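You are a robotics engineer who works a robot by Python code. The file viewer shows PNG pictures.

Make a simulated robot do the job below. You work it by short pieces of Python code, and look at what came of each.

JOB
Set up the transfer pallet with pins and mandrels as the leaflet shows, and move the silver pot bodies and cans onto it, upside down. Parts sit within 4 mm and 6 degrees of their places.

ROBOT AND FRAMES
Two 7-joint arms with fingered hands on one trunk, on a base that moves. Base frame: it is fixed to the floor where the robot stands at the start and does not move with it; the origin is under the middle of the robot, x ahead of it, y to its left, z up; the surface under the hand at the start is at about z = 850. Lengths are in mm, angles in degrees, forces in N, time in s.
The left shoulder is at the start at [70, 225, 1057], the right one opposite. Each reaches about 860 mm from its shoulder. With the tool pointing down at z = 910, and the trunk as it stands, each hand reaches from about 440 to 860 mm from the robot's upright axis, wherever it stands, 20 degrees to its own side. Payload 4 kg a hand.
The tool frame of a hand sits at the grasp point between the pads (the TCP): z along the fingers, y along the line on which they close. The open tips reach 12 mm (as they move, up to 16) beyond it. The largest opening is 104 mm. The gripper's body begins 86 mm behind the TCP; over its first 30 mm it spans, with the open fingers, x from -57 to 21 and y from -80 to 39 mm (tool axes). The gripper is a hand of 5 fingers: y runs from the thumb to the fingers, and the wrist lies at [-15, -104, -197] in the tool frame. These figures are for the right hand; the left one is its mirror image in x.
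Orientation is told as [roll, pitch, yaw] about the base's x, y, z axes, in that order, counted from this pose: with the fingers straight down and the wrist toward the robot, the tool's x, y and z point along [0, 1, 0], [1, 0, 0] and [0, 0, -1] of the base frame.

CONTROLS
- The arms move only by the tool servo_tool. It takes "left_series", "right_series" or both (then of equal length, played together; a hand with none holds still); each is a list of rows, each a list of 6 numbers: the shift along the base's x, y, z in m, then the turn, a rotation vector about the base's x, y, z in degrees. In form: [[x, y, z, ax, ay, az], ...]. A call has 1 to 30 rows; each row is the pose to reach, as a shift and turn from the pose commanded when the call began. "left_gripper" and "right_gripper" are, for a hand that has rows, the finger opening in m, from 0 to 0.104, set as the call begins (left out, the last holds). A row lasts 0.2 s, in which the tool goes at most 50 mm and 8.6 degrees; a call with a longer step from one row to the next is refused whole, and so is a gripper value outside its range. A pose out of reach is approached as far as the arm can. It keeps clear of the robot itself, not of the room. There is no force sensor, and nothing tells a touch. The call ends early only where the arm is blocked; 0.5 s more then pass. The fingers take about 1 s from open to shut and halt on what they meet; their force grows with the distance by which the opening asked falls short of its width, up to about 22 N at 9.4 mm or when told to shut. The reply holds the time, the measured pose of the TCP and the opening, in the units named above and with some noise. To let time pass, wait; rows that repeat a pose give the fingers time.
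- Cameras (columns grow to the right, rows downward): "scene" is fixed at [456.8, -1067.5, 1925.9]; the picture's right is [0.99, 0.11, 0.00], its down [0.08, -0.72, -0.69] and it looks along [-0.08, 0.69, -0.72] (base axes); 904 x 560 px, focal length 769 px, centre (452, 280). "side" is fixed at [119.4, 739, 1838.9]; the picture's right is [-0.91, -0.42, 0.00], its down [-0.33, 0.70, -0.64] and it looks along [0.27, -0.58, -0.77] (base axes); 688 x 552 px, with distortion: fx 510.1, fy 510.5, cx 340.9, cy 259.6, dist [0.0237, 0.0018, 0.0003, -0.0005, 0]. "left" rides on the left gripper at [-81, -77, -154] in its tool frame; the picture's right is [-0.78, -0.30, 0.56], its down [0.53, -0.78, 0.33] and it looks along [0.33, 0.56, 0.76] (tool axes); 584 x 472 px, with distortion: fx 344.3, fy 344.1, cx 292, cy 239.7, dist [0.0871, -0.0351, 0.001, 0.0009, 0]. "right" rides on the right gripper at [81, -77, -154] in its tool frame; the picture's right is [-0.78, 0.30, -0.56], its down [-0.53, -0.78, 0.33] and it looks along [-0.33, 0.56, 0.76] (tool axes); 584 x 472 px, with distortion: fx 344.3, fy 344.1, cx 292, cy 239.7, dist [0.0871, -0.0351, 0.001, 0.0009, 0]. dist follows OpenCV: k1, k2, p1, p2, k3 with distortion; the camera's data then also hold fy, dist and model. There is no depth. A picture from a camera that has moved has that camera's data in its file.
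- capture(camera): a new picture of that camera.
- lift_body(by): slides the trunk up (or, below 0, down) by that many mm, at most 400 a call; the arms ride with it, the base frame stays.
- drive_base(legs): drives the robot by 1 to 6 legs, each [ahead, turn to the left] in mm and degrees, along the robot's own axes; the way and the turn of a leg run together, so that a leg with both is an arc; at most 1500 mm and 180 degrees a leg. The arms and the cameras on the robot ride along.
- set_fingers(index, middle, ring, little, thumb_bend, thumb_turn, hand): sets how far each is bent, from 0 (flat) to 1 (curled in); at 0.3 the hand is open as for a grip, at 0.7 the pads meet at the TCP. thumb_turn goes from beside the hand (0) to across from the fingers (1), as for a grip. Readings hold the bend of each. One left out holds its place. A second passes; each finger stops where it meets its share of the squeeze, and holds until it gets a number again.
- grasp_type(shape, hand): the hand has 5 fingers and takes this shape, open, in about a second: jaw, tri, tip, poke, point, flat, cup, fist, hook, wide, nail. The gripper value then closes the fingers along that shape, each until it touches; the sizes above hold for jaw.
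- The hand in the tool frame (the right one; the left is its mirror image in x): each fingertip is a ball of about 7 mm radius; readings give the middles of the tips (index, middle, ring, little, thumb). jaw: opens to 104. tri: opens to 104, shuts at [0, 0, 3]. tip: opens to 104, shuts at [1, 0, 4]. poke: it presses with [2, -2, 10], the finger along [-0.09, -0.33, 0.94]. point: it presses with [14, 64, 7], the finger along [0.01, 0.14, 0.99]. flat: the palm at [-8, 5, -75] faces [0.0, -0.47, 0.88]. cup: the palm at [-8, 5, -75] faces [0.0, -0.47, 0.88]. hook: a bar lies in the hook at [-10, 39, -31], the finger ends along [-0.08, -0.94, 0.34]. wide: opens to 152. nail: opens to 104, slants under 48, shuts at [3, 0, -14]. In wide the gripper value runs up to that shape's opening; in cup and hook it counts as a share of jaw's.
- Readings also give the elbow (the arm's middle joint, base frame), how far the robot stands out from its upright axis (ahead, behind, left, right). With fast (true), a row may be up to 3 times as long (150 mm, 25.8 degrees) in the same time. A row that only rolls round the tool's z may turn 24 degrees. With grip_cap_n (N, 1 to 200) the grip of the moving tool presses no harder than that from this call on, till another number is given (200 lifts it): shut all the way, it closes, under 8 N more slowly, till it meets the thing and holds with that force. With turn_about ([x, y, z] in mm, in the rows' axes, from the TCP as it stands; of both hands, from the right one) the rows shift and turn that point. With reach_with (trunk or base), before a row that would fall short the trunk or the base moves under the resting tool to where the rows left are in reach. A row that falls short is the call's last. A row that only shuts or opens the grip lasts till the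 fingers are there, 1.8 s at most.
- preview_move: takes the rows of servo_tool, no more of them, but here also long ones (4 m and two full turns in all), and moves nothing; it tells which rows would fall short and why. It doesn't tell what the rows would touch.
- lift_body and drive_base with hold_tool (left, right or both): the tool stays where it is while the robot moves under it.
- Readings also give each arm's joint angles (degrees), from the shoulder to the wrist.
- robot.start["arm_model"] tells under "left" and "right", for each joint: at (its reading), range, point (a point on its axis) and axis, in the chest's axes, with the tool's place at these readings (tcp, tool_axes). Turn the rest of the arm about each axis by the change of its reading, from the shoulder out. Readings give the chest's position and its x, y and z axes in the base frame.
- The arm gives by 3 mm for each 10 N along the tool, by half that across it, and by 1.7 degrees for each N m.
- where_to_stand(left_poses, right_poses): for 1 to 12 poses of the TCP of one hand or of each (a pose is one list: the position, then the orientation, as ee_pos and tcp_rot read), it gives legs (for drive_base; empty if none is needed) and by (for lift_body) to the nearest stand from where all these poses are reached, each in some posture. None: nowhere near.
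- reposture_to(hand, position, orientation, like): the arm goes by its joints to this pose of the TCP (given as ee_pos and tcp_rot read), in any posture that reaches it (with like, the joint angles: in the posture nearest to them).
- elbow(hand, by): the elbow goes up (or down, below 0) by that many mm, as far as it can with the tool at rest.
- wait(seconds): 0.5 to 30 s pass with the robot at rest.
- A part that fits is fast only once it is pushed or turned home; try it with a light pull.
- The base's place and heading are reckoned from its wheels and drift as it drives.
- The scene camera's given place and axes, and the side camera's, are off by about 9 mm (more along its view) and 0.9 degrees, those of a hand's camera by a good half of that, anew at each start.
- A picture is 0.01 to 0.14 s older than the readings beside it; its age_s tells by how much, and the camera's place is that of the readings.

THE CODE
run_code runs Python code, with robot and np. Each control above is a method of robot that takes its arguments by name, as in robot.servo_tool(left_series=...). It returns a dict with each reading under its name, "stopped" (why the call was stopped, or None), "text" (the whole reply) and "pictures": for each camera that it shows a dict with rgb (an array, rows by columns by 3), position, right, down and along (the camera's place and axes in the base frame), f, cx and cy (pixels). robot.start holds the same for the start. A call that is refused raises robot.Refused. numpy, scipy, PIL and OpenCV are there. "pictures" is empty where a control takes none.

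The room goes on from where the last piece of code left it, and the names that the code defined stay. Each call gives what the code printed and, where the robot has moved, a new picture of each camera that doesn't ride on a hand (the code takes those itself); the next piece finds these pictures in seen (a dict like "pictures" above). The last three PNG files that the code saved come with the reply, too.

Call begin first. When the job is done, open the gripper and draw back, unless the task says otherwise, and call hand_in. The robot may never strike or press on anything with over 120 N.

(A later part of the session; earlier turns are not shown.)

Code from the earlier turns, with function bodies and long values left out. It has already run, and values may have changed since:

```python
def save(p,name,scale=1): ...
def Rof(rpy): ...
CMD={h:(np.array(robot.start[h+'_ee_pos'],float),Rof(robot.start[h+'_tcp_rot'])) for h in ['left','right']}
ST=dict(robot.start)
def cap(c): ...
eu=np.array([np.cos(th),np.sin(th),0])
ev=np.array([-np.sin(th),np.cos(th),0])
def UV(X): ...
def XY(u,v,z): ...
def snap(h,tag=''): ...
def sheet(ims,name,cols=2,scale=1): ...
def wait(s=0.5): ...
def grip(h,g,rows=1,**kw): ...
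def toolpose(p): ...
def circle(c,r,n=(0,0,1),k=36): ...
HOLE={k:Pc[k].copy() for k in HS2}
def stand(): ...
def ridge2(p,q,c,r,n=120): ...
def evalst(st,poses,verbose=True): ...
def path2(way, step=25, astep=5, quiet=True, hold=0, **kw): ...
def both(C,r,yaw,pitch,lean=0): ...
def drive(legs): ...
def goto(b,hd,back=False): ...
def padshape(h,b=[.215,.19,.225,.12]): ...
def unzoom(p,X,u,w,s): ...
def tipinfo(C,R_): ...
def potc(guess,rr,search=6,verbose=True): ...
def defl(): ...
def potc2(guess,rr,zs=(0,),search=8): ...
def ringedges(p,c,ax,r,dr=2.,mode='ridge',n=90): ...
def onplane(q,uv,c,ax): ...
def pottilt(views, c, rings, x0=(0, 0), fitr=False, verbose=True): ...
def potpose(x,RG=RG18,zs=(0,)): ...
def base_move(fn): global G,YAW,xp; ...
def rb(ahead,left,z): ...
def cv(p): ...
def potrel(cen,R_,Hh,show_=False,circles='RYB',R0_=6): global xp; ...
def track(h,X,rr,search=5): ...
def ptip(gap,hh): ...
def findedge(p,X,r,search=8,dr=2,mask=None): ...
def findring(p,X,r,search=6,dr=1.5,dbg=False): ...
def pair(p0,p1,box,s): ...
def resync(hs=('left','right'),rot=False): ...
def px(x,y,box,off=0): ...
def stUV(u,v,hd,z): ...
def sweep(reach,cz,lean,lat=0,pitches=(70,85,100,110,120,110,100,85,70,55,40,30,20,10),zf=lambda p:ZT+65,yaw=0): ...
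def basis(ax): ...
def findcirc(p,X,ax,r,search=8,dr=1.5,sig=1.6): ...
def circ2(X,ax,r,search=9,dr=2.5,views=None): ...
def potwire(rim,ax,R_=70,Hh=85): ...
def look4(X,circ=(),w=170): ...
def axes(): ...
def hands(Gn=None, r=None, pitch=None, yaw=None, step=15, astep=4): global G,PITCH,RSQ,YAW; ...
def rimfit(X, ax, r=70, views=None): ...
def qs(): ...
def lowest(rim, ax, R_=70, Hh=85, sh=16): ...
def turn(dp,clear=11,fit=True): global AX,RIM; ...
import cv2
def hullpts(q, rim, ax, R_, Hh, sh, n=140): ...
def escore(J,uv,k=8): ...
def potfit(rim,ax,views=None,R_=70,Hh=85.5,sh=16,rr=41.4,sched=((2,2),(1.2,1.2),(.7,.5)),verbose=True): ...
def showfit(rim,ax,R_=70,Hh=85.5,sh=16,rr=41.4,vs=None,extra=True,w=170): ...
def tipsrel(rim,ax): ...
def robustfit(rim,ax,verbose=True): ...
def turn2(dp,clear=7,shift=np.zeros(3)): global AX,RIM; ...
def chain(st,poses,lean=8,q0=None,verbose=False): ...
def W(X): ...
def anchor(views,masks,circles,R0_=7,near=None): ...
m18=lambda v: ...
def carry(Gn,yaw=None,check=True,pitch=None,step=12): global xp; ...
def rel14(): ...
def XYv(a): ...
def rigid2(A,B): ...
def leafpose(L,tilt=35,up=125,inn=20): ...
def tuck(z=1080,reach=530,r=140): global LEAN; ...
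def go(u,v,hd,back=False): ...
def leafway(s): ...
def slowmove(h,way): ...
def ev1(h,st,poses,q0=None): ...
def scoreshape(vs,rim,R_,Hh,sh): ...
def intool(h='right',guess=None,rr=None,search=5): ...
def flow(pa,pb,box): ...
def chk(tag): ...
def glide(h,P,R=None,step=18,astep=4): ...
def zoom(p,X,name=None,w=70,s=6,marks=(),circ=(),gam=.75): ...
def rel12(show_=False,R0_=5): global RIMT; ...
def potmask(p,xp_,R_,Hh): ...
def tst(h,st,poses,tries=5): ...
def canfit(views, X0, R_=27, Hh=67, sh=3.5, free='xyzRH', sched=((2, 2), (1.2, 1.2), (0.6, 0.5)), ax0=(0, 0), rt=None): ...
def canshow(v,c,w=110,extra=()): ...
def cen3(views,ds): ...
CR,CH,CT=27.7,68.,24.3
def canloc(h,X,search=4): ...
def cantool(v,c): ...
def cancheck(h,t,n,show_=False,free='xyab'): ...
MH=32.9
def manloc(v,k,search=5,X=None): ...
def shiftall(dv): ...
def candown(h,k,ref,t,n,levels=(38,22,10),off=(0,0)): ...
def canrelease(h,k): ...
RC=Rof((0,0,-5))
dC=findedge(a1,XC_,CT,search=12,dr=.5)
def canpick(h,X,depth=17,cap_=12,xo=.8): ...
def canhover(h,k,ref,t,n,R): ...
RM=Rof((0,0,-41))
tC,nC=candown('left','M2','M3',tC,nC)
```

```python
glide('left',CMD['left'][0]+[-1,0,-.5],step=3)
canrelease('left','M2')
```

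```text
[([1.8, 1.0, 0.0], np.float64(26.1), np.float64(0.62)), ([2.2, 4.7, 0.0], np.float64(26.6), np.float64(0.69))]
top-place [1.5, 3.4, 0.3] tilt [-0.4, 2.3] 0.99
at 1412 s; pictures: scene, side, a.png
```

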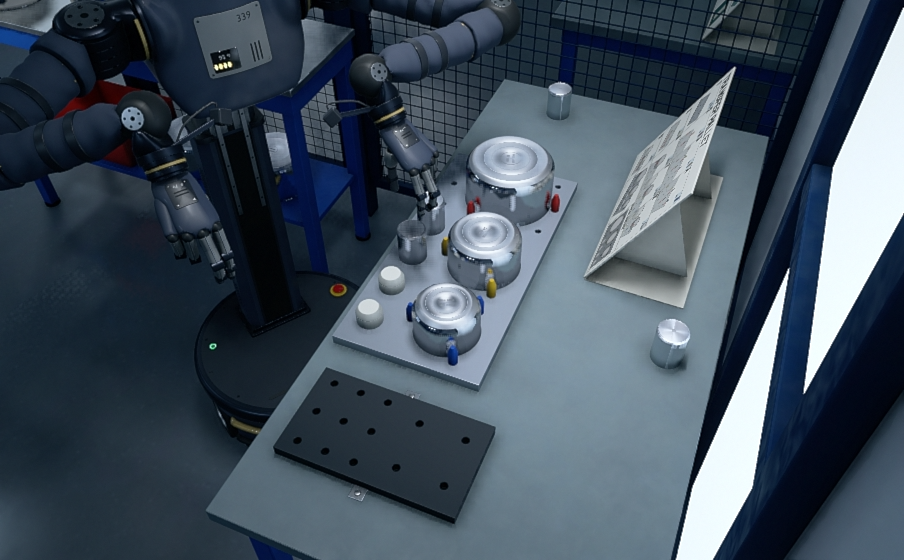

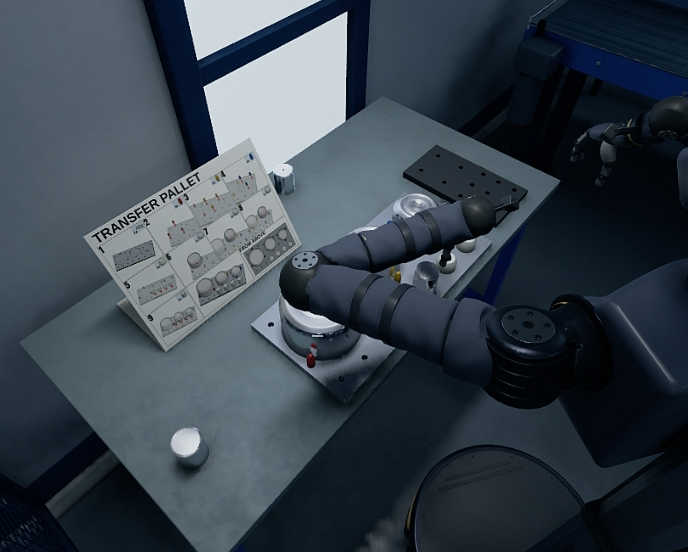

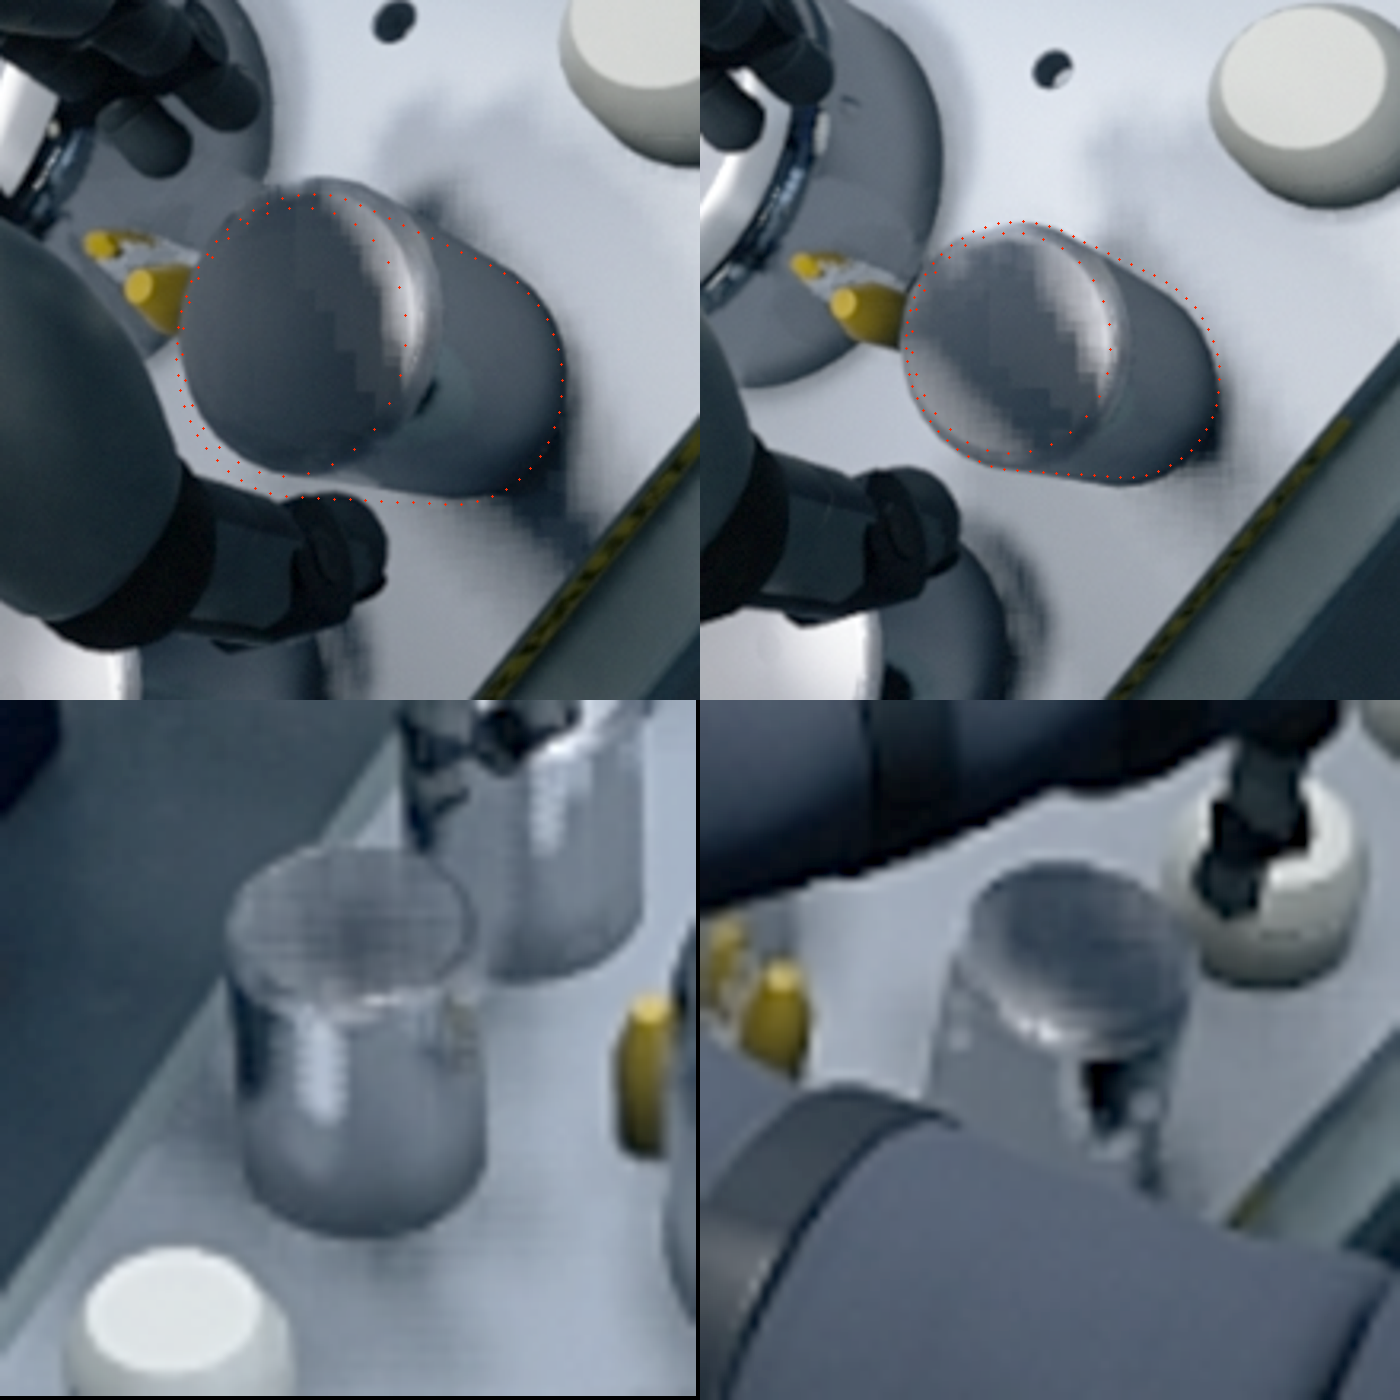

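```python
wait(2);vs=[snap('left')]
glide('left',CMD['left'][0]+ev*40+[0,0,10]);wait(1.5);vs.append(snap('left'))
glide('left',CMD['left'][0]+eu*50+ev*30+[0,0,20],Rof((0,0,-25)));wait(1.5);vs.append(snap('left'))
ims=[]
for v in vs:
    x,d_,info=manloc(v,'M3');dv=x-HOLE['M3']-[0,0,MH];X=HOLE['M2']+[0,0,70]+dv
    c=canfit([v],X,CR,70,4,free='xyab',rt=CT,sched=((1.2,1.2),(.6,.5)));print('M3',np.round(dv,1),round(d_['score'],2),'top-place',np.round(c['X']-X,1).tolist(),'tilt',np.round(np.degrees(c['n'][:2]),1).tolist(),c['score'])
    ims.append(canshow(v,dict(c,X=X,n=np.array([0,0,1.])),w=100))
sheet(ims+[zoom(cap('scene'),XY(234,100,900),w=45,s=7.7)],'a.png')
```

```text
M3 [ 0.1  3.6 -0.9] 0.94 top-place [1.6, 0.5, 0.0] tilt [-2.2, 0.5] 1.25
M3 [ 1.   1.2 -0.8] 0.93 top-place [1.6, 0.6, 0.0] tilt [2.4, -3.2] 1.23
M3 [14.4 10.1 -0. ] 0.18 top-place [-12.7, -9.6, 0.0] tilt [2.6, 1.2] 1.38
at 1419 s; pictures: scene, side, a.png
```

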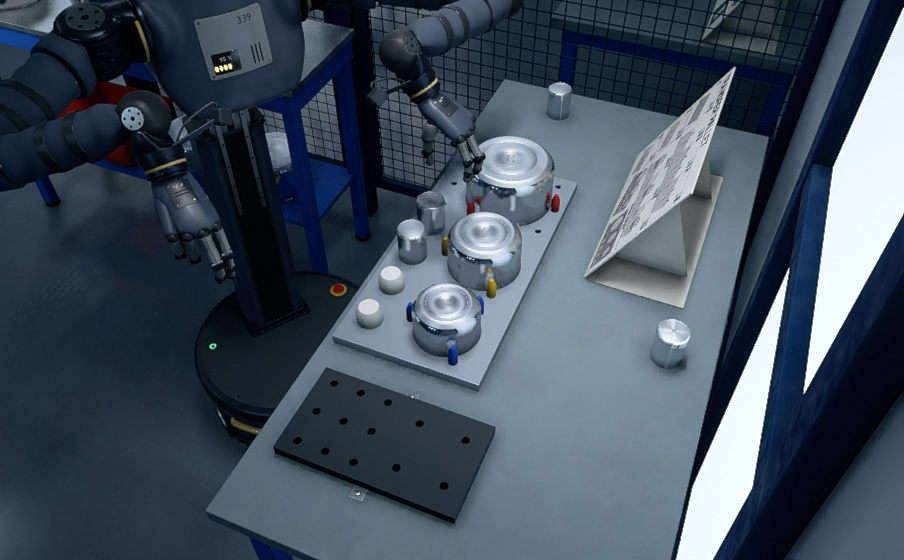

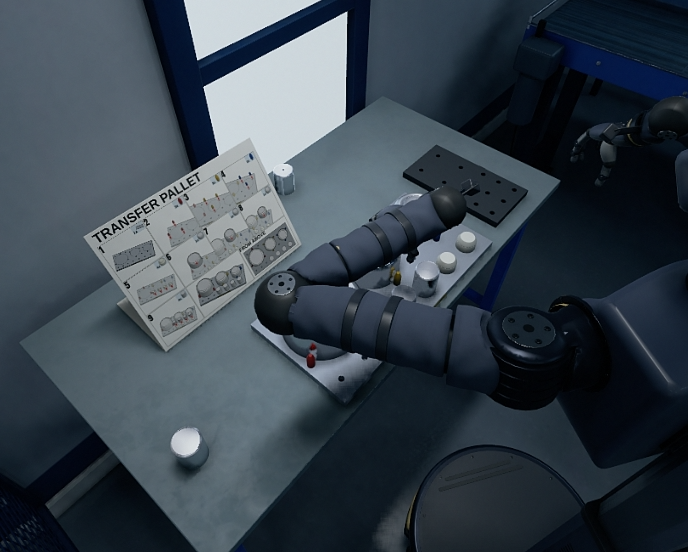

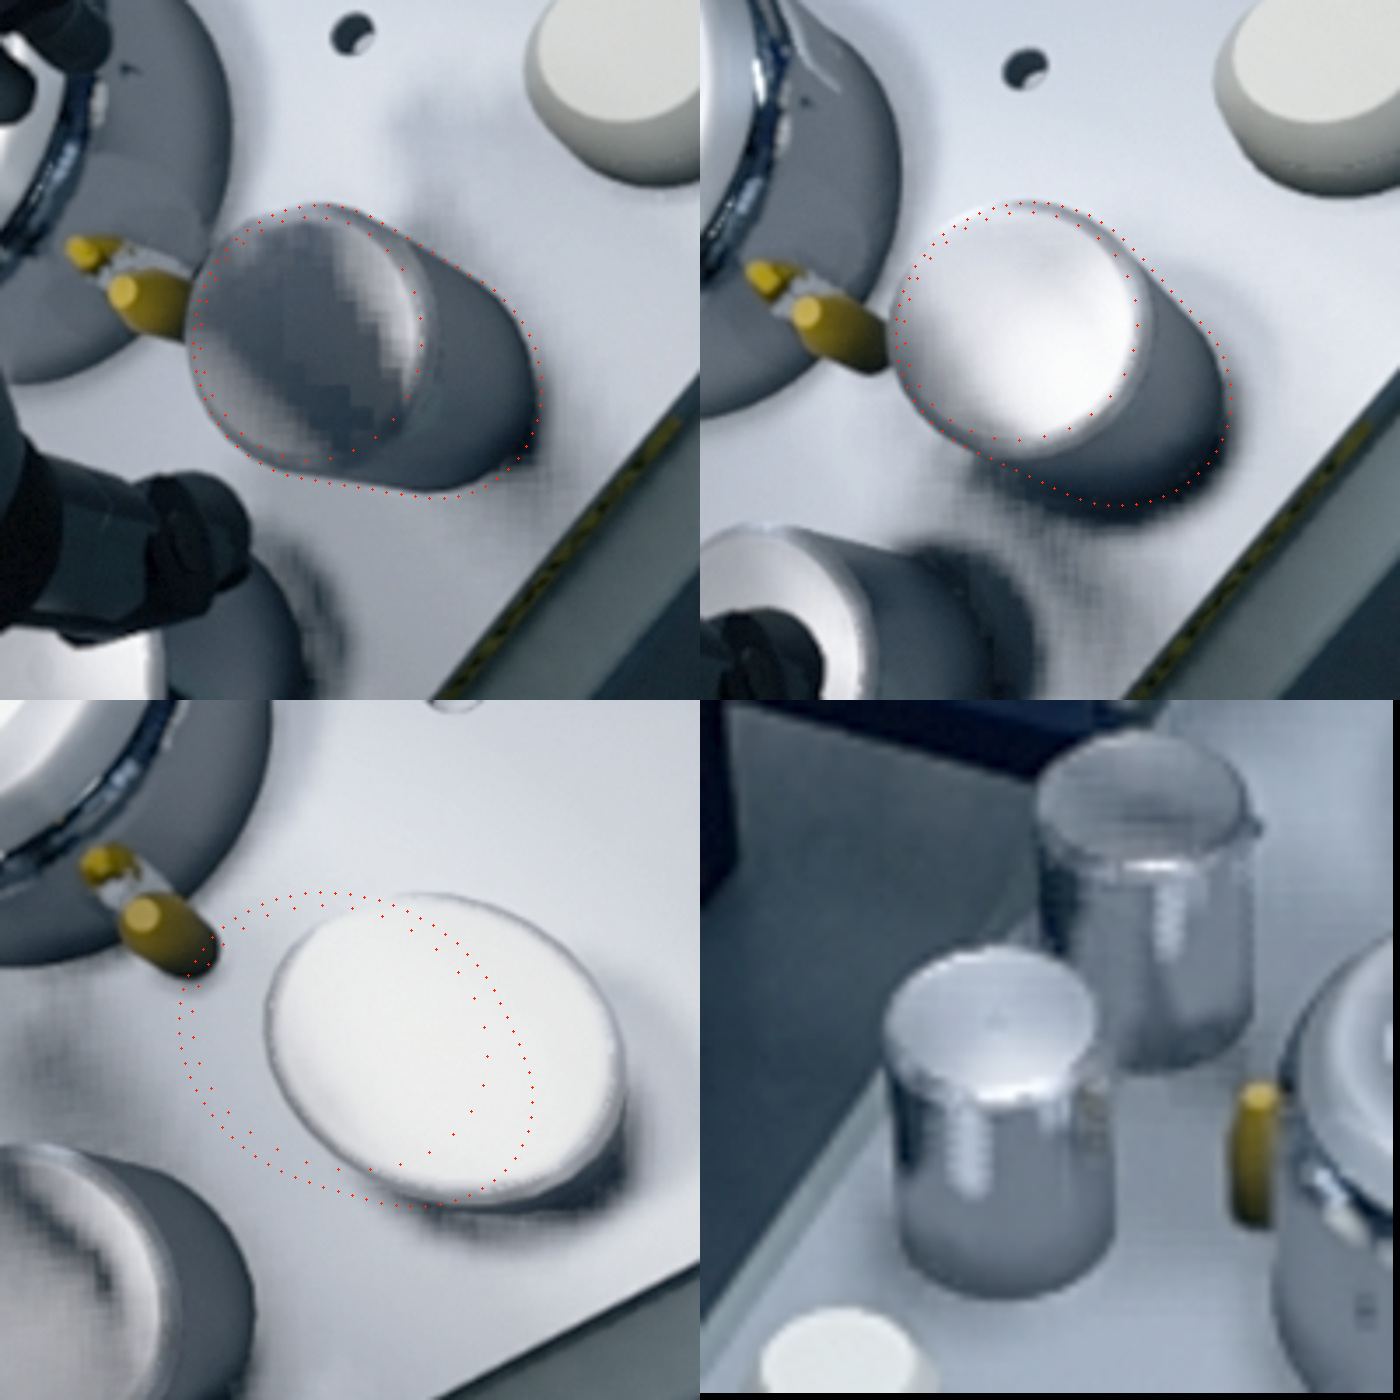

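```python
glide('left',rb(510,200,1080),Rof((0,0,stand()[2])))
base_move(lambda:robot.drive_base(legs=[[0,55]]));resync(rot=True)
XD_=W(XY(347,668,917.5))
glide('left',XD_+[0,0,110]-15*eu,RC);wait(1);a1=snap('left');print(ST['left_joint angles'],UV(ST['left_elbow']))
dD=findedge(a1,XD_,CT,search=14,dr=.5);print(dD['X']-XD_,dD['r'],dD['score'])
save(zoom(a1,XD_-[0,0,30],w=90,s=4,circ=[circle(dD['X'],CT),circle(dD['X']-[0,0,CH],CR)]),'b.png')
assert dD['score']>.55
glide('left',dD['X']+[0,0,32],RC,step=15);wait(.5)
tD,nD=canpick('left',dD['X'])
```

```text
stopped None (-172.5, 258.2, 3.5, 1263.4) G [ 356.5  291.4 1027.5] yaw 7.599999999999994
[79.4, 42.7, -78.6, 78.9, 62.9, -60.1, 31.6] [ -77.6  719.1 1214.3]
[ 4.6 -3.9  0. ] 24.267723020816014 0.755588239624706
  disc [520.6 534.3 917.5] 24.6 0.67 d [  1.3  -1.8 -34. ]
  disc [515.8 532.9 917.5] 25.6 0.76 d [ -2.8  -0.2 -12.4]
  down: d [ 1.1 -0.8 17.6] 0.59
  gap 48.4 [[-8.4, 30.7, 3.5], [8.9, 30.4, 3.0], [25.4, -3.8, -65.9], [37.1, -5.3, -70.3], [0.1, -33.9, 2.3]]
  in tool [  0.7  -1.2 -16.6] 0.85 -> [  0.8  -1.3 -16.6] [-0.  -0.1] 0.82 gap 48.4
at 1446 s; pictures: scene, side, b.png, a.png
```

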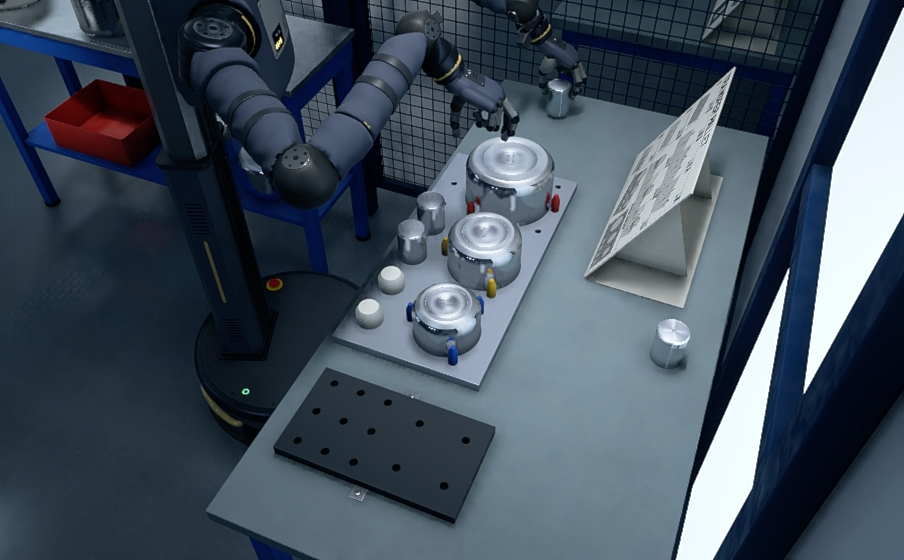

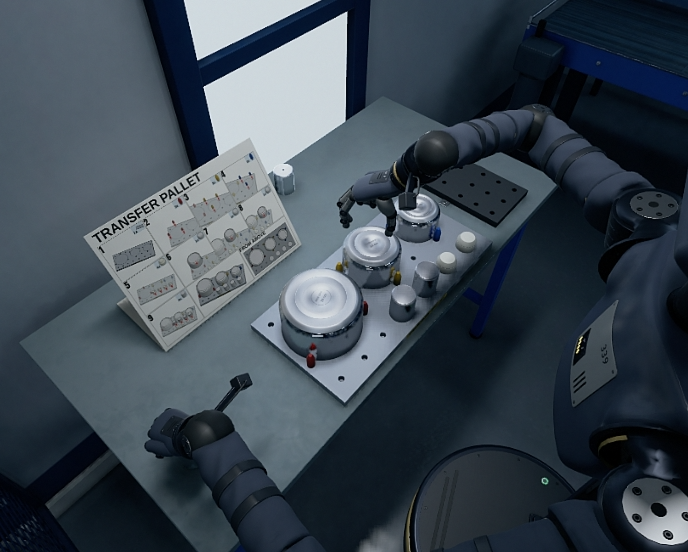

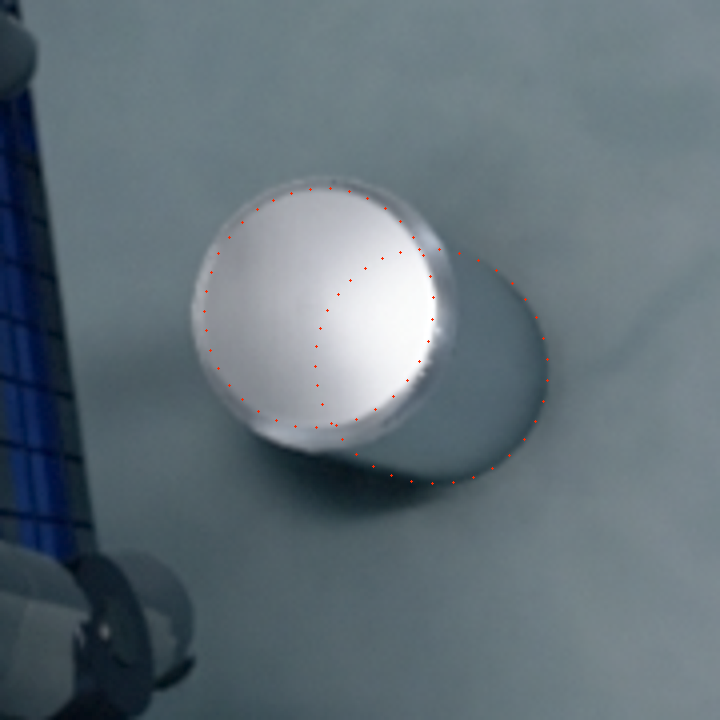

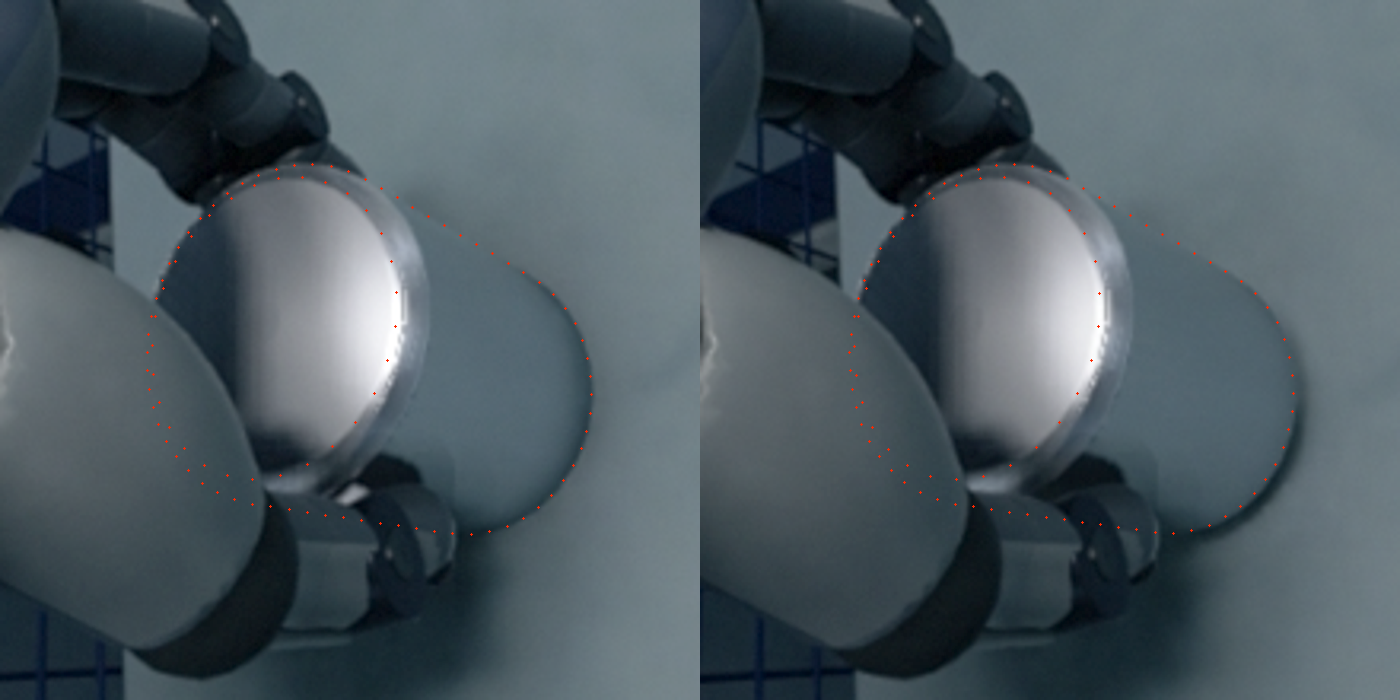

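```python
def cancheck(h,t,n,show_=False,free='xy'):
    v=snap(h);P,Rt=toolpose(v);ax=Rt@n;c=canfit([v],P+Rt@t,CR,CH,4,free=free,rt=CT,ax0=ax[:2]/ax[2],sched=((1.2,1.2),(.6,.5)));t2,n2=cantool(v,c)
    print('  in tool top',np.round(t2,1).tolist(),'rim',np.round(t2-n2*CH,1).tolist(),'tilt',np.round(np.degrees(n2[:2]),1).tolist(),c['score'],'gap',ST[h+'_finger_gap'])
    if show_: save(canshow(v,c),'a.png')
    return v,c
glide('left',CMD['left'][0]+[0,0,160],step=15);cancheck('left',tD,nD)
glide('left',rb(520,170,1075),Rof((0,0,stand()[2])))
base_move(lambda:robot.drive_base(legs=[[0,-58]]));resync(rot=True)
print(ev1('left',stand(),[(HOLE['M3']+[0,0,z],(0,0,-41)) for z in (200,120,50)]))
tD,nD=canhover('left','M3','M4',tD,nD,RM)
```

```text
in tool top [2.0, -1.9, -16.6] rim [2.0, -1.7, 51.4] tilt [-0.0, -0.1] 0.73 gap 47.7
stopped None (-174.1, 257.4, -54.5, 1260.0) G [ 134.4 -173.6 1027.5] yaw -50.400000000000006
([24, 26, 27], [68.0, 35.0, -92.0, 114.0, 31.0, -88.0, 96.0])
  in tool top [2.5, -1.7, -16.6] rim [2.6, -1.6, 51.4] tilt [-0.0, -0.1] 0.67 gap 47.3
  in tool top [3.3, -1.7, -16.6] rim [3.3, -1.6, 51.4] tilt [-0.0, -0.1] 0.68 gap 47.3
M3 [ 0.2 -0.6 32.5] 0.89 18.0 {'n': 159, 'top': 45, 'med': 0.18, 'mean': 0.07}
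  in tool top [2.2, -1.5, -16.6] rim [2.2, -1.4, 51.4] tilt [-0.0, -0.1] 0.6 gap 47.7
M3 [11.4 -2.1 33.1] 0.34 21.83 {'n': 49, 'top': 15, 'med': 0.66, 'mean': -0.3}
M4 [-2.4 -0.4 32.1] 0.92 17.82 {'n': 168, 'top': 58, 'med': 0.2, 'mean': 0.08}
rim [-0.5 -2.7 81.9] [76.1, 34.9, -85.2, 117.8, 41.6, -95.5, 93.1]
at 1461 s; pictures: scene, side, a.png
```

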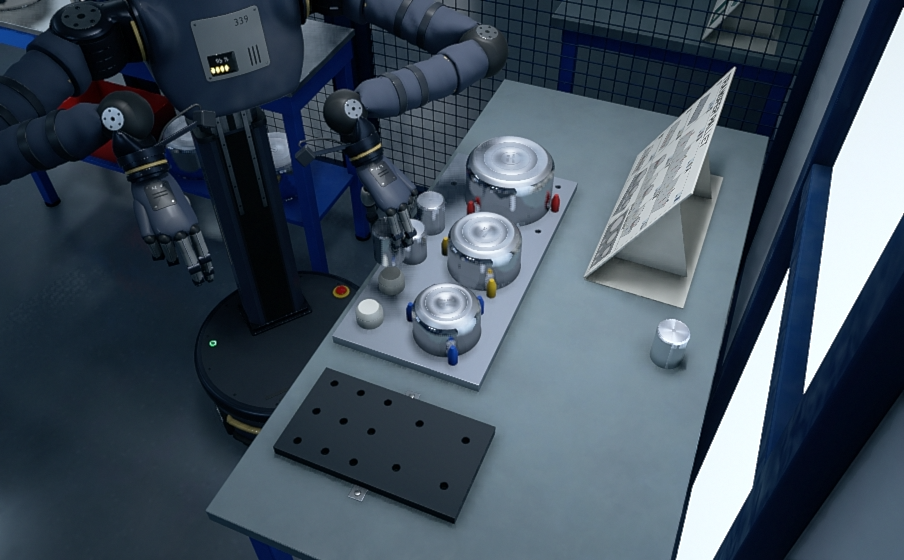

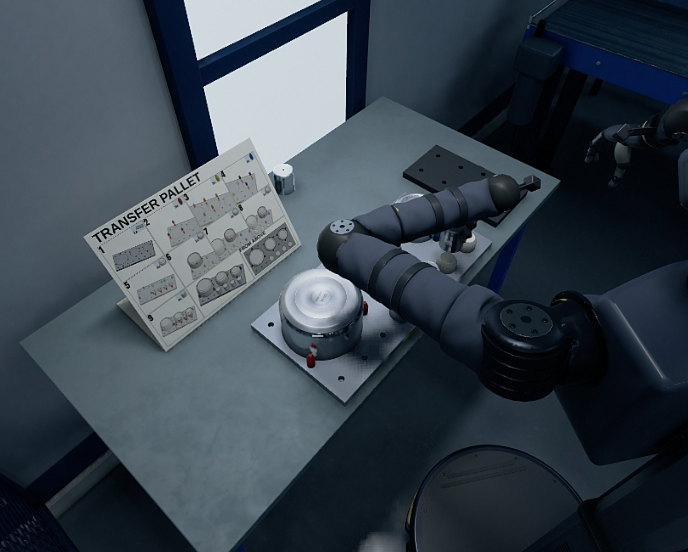

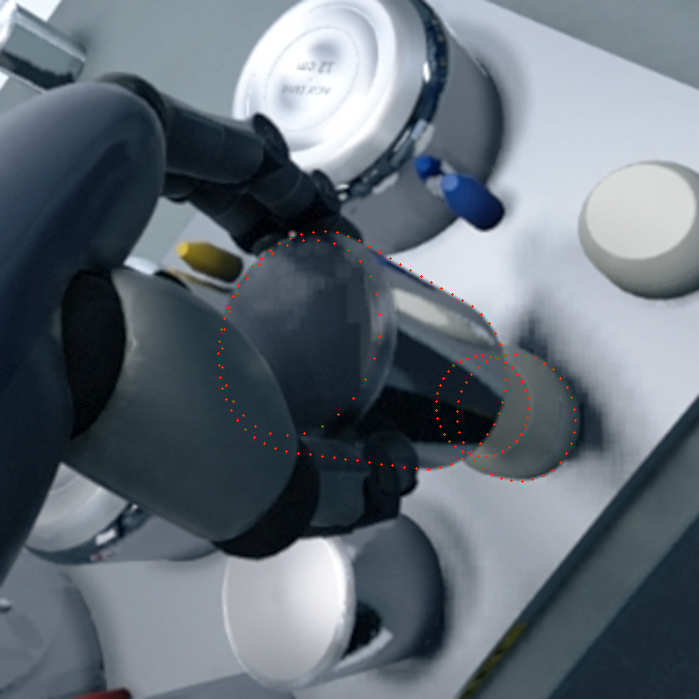

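```python
tD,nD=candown('left','M3','M4',tD,nD,levels=(55,38,22,10))
```

```text
in tool top [2.2, -1.5, -16.6] rim [2.3, -1.3, 51.4] tilt [-0.0, -0.1] 0.59 gap 47.7
   ref [-2.4, -0.4, -0.7] rim-place [2.0, -2.3, 82.6]
  in tool top [2.6, -1.3, -16.6] rim [2.7, -1.1, 51.4] tilt [-0.0, -0.1] 0.51 gap 47.7
   ref [-2.1, 1.1, -0.8] rim-place [0.2, 0.1, 55.1]
  in tool top [2.5, -1.3, -16.6] rim [2.6, -1.1, 51.4] tilt [-0.0, -0.1] 0.49 gap 47.7
   ref [-2.2, -0.4, -1.0] rim-place [0.7, -0.3, 37.7]
  in tool top [3.7, -0.6, -16.6] rim [3.8, -0.4, 51.4] tilt [-0.0, -0.1] 0.51 gap 47.2
   ref [-2.6, 0.9, -0.4] rim-place [0.2, 0.4, 22.1]
  in tool top [3.8, -0.5, -16.6] rim [3.9, -0.3, 51.4] tilt [-0.0, -0.1] 0.58 gap 47.2
   ref [-2.9, 0.4, 0.1] rim-place [0.6, 0.3, 10.1]
  in tool top [4.3, -0.1, -16.6] rim [4.3, 0.0, 51.4] tilt [-0.0, -0.1] 0.58 gap 47.1
   rim-place [1.7, -0.3, 1.9] hand-cmd [0.1, -1.5, 2.4]
at 1472 s; pictures: scene, side, a.png
```

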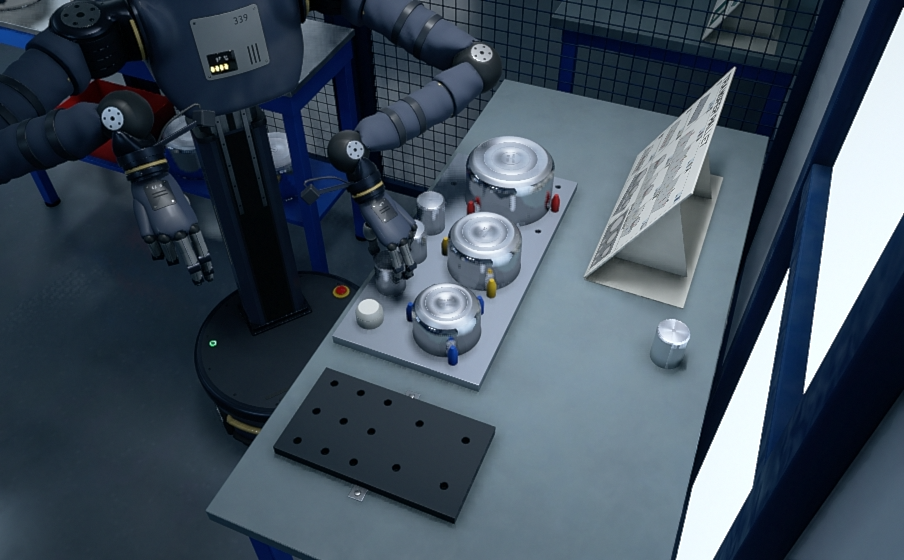

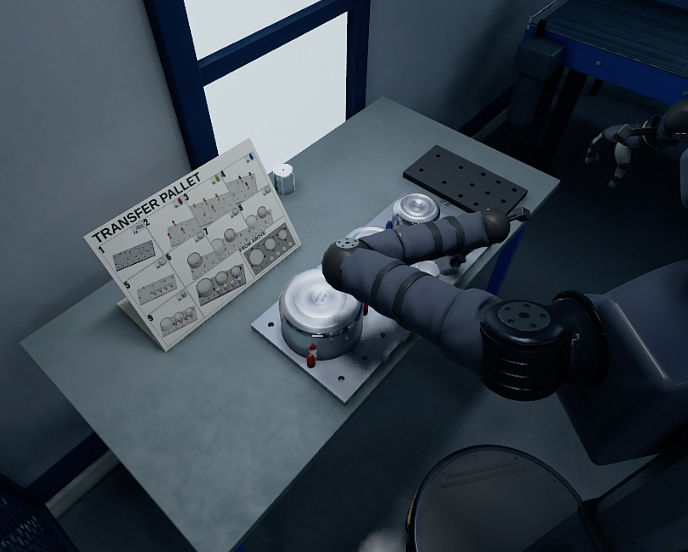

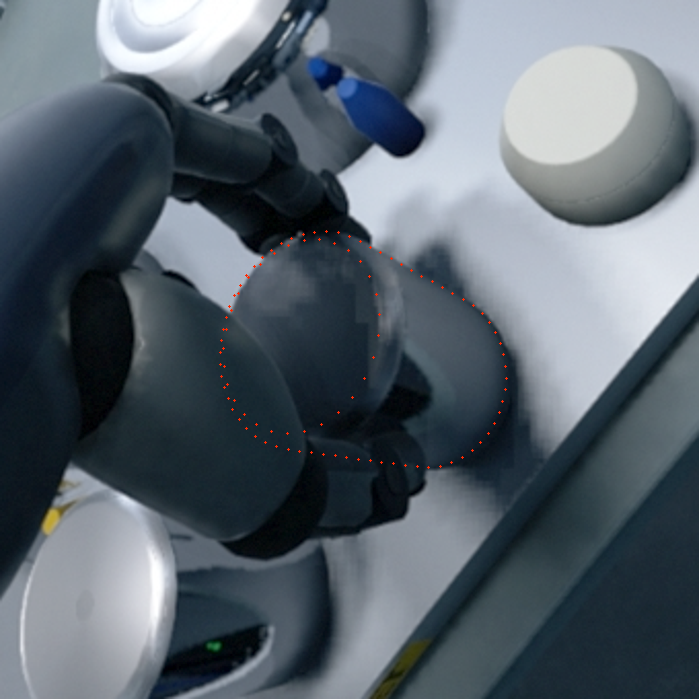

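```python
canrelease('left','M3')
glide('left',rb(500,220,1110),Rof((0,0,stand()[2])))
go(0,60,-4)
RA=Rof((0,0,6));XA_=W(XY(743,23,918.5))
print(ST['right_joint angles'],ev1('right',stand(),[(XA_+[0,0,z]+o,(0,0,6)) for z,o in ((180,-120*eu-80*ev),(110,-20*eu-20*ev),(30,0),(-17,0))]))
```

```text
[([-1.4, 1.6, 0.0], np.float64(25.0), np.float64(0.52)), ([-0.8, 3.6, 0.0], np.float64(24.8), np.float64(0.65))]
top-place [-2.7, 1.0, 1.8] tilt [-0.8, 0.7] 1.17
[[0.0, 6.2], [274.5, 0.0], [0.0, 44.3]]
stopped None (6.6, 55.2, -4.0, 1255.5) G [ 535.4   19.1 1027.3] yaw 0.09999999999999432
[76.5, 56.2, -63.7, 121.2, 58.9, -88.4, 58.8] ([39, 51, 53, 50], [61.0, 27.0, -62.0, 61.0, 48.0, -54.0, 22.0])
at 1487 s; pictures: scene, side, a.png
```

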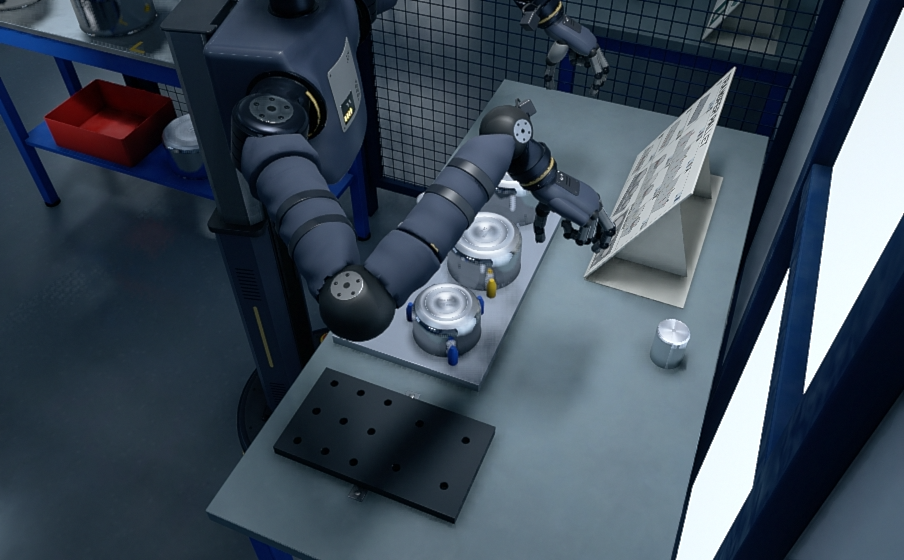

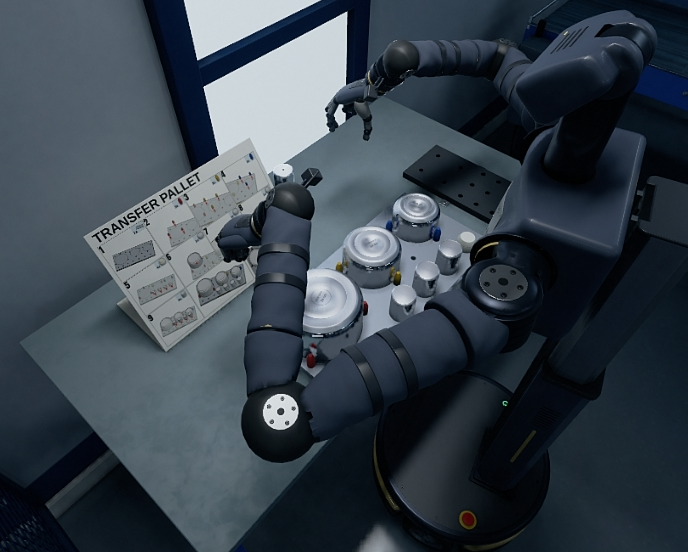

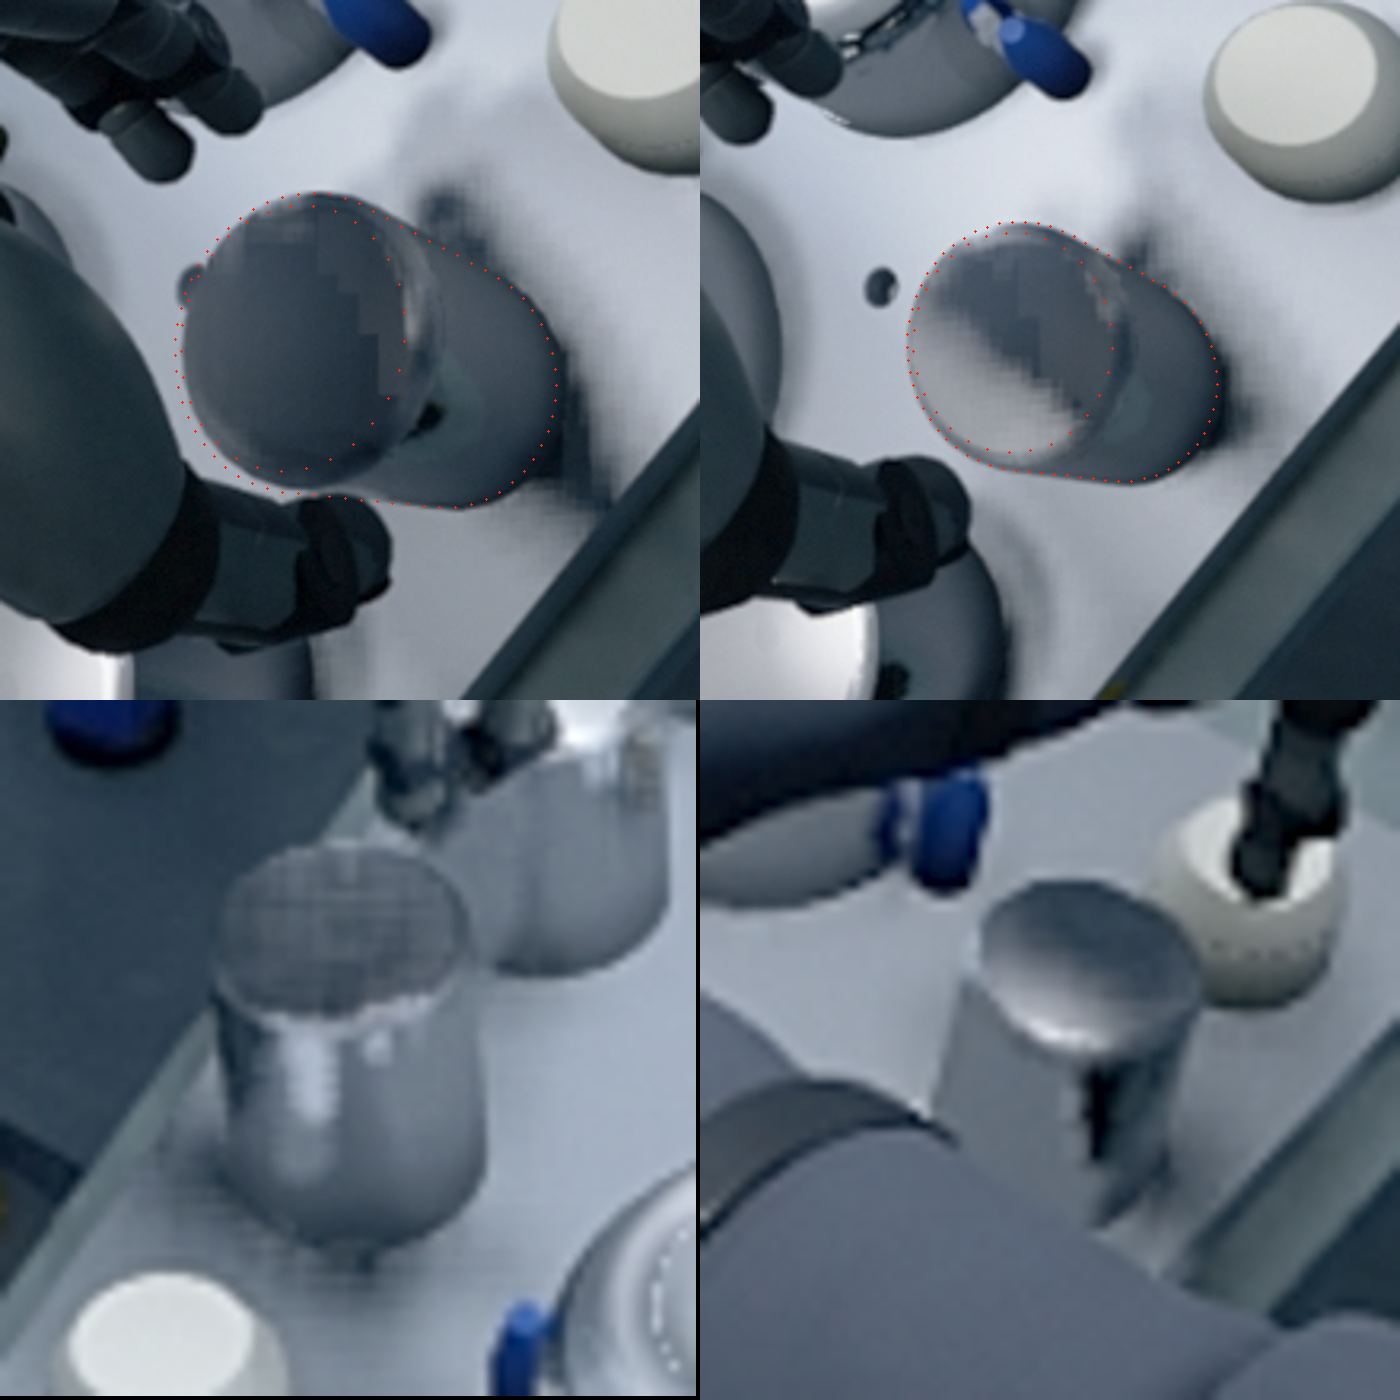

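```python
glide('right',XA_+[0,0,180]-120*eu-80*ev,RA,step=22)
glide('right',XA_+[0,0,110]-20*eu-20*ev,RA);wait(1);b1=snap('right');print(ST['right_joint angles'],UV(ST['right_elbow']))
dA=findedge(b1,XA_,CT,search=14,dr=.5);print(dA['X']-XA_,dA['r'],dA['score'])
sheet([cv2.resize(b1['rgb'],None,fx=1.5,fy=1.5),zoom(b1,XA_-[0,0,30],w=90,s=4,circ=[circle(dA['X'],CT),circle(dA['X']-[0,0,CH],CR)])],'a.png')
```

```text
[73.1, 37.9, -66.9, 77.1, 57.7, -65.6, 27.6] [ 400.3 -276.1 1186.8]
[-2.9 -5.9  0. ] 26.021932278332727 0.8934625387458556
at 1493 s; pictures: scene, side, a.png
```

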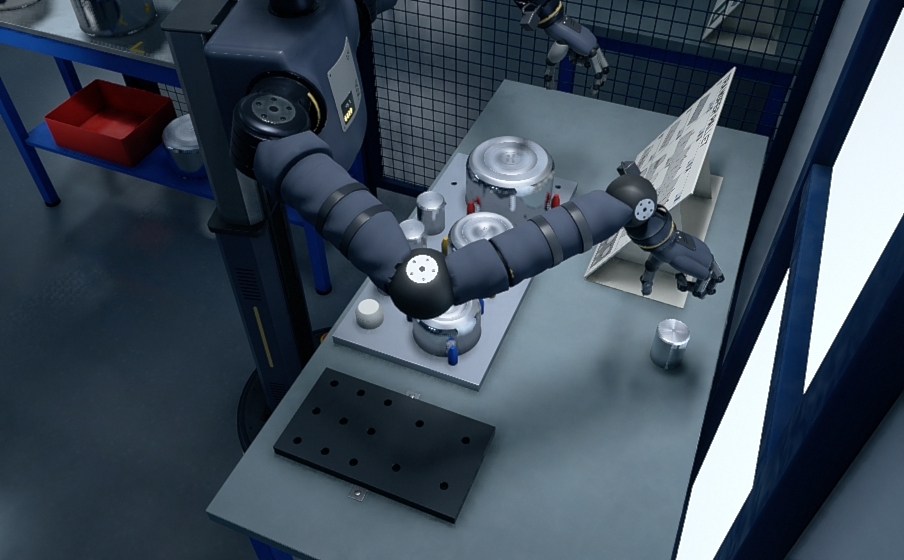

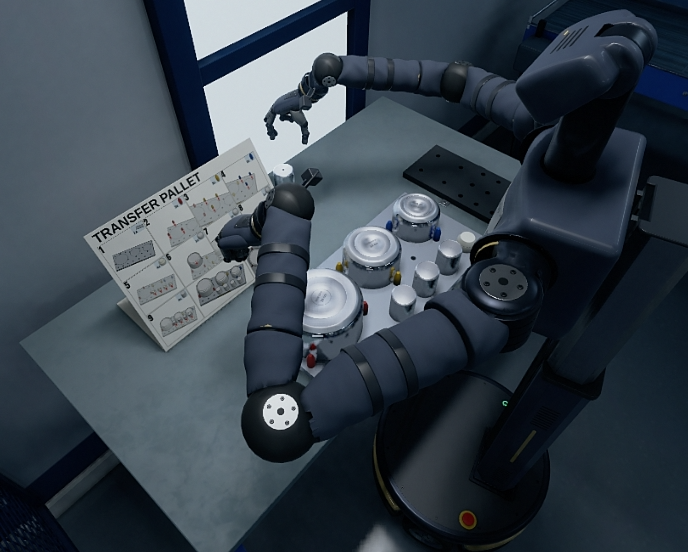

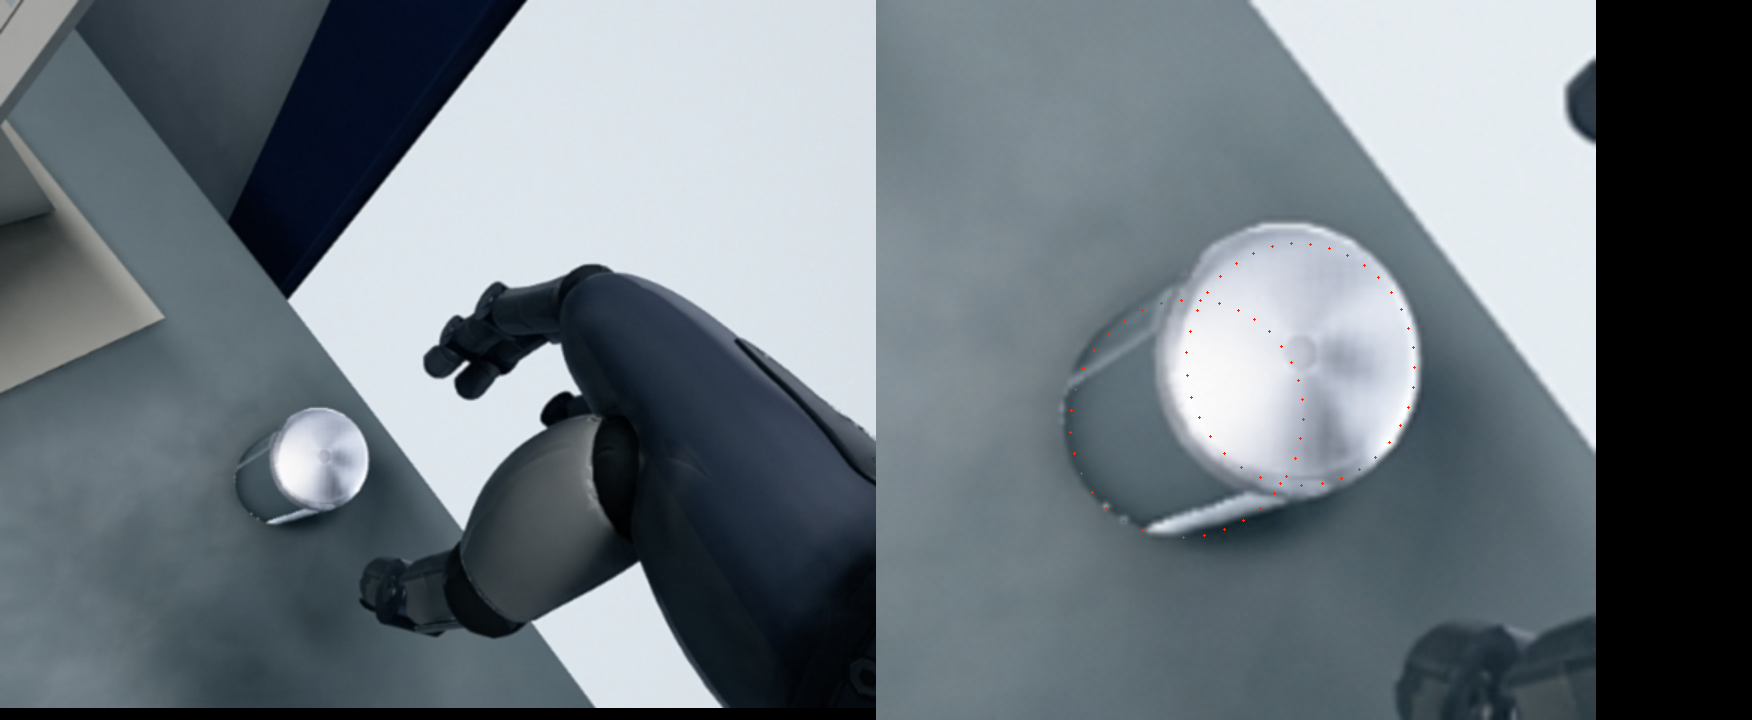

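```python
def canloc(h,X,search=4):
    v=snap(h);c=canfit([v],X,CR,CH,4,free='xy',rt=CT);return v,dict(X=c['X'],r=CT,score=c['score'])
v,dA=canloc('right',dA['X']+[1.5,1,0]);print(dA)
glide('right',dA['X']+[0,0,34],RA,step=15);wait(.5)
tA,nA=canpick('right',dA['X'],xo=0)
```

```text
{'X': array([ 707.8, -199. ,  918.5]), 'r': 24.3, 'score': np.float64(1.33)}
  disc [ 707.5 -199.2  918.5] 24.3 1.34 d [ -0.7  -1.2 -34.2]
  disc [ 708.8 -200.3  918.5] 24.3 1.28 d [ -0.1  -1.  -15.3]
  down: d [ 1.   1.  15.8] 0.97
  gap 48.2 [[9.2, 31.2, 4.0], [-8.2, 30.2, 4.4], [-24.7, -4.3, -64.7], [-37.6, -6.1, -70.1], [-0.3, -33.6, 2.9]]
  in tool [  0.2   0.2 -16.8] 0.77 -> [  0.5   0.7 -16.8] [-0.9  1.5] 0.81 gap 48.0
at 1508 s; pictures: scene, side, a.png
```

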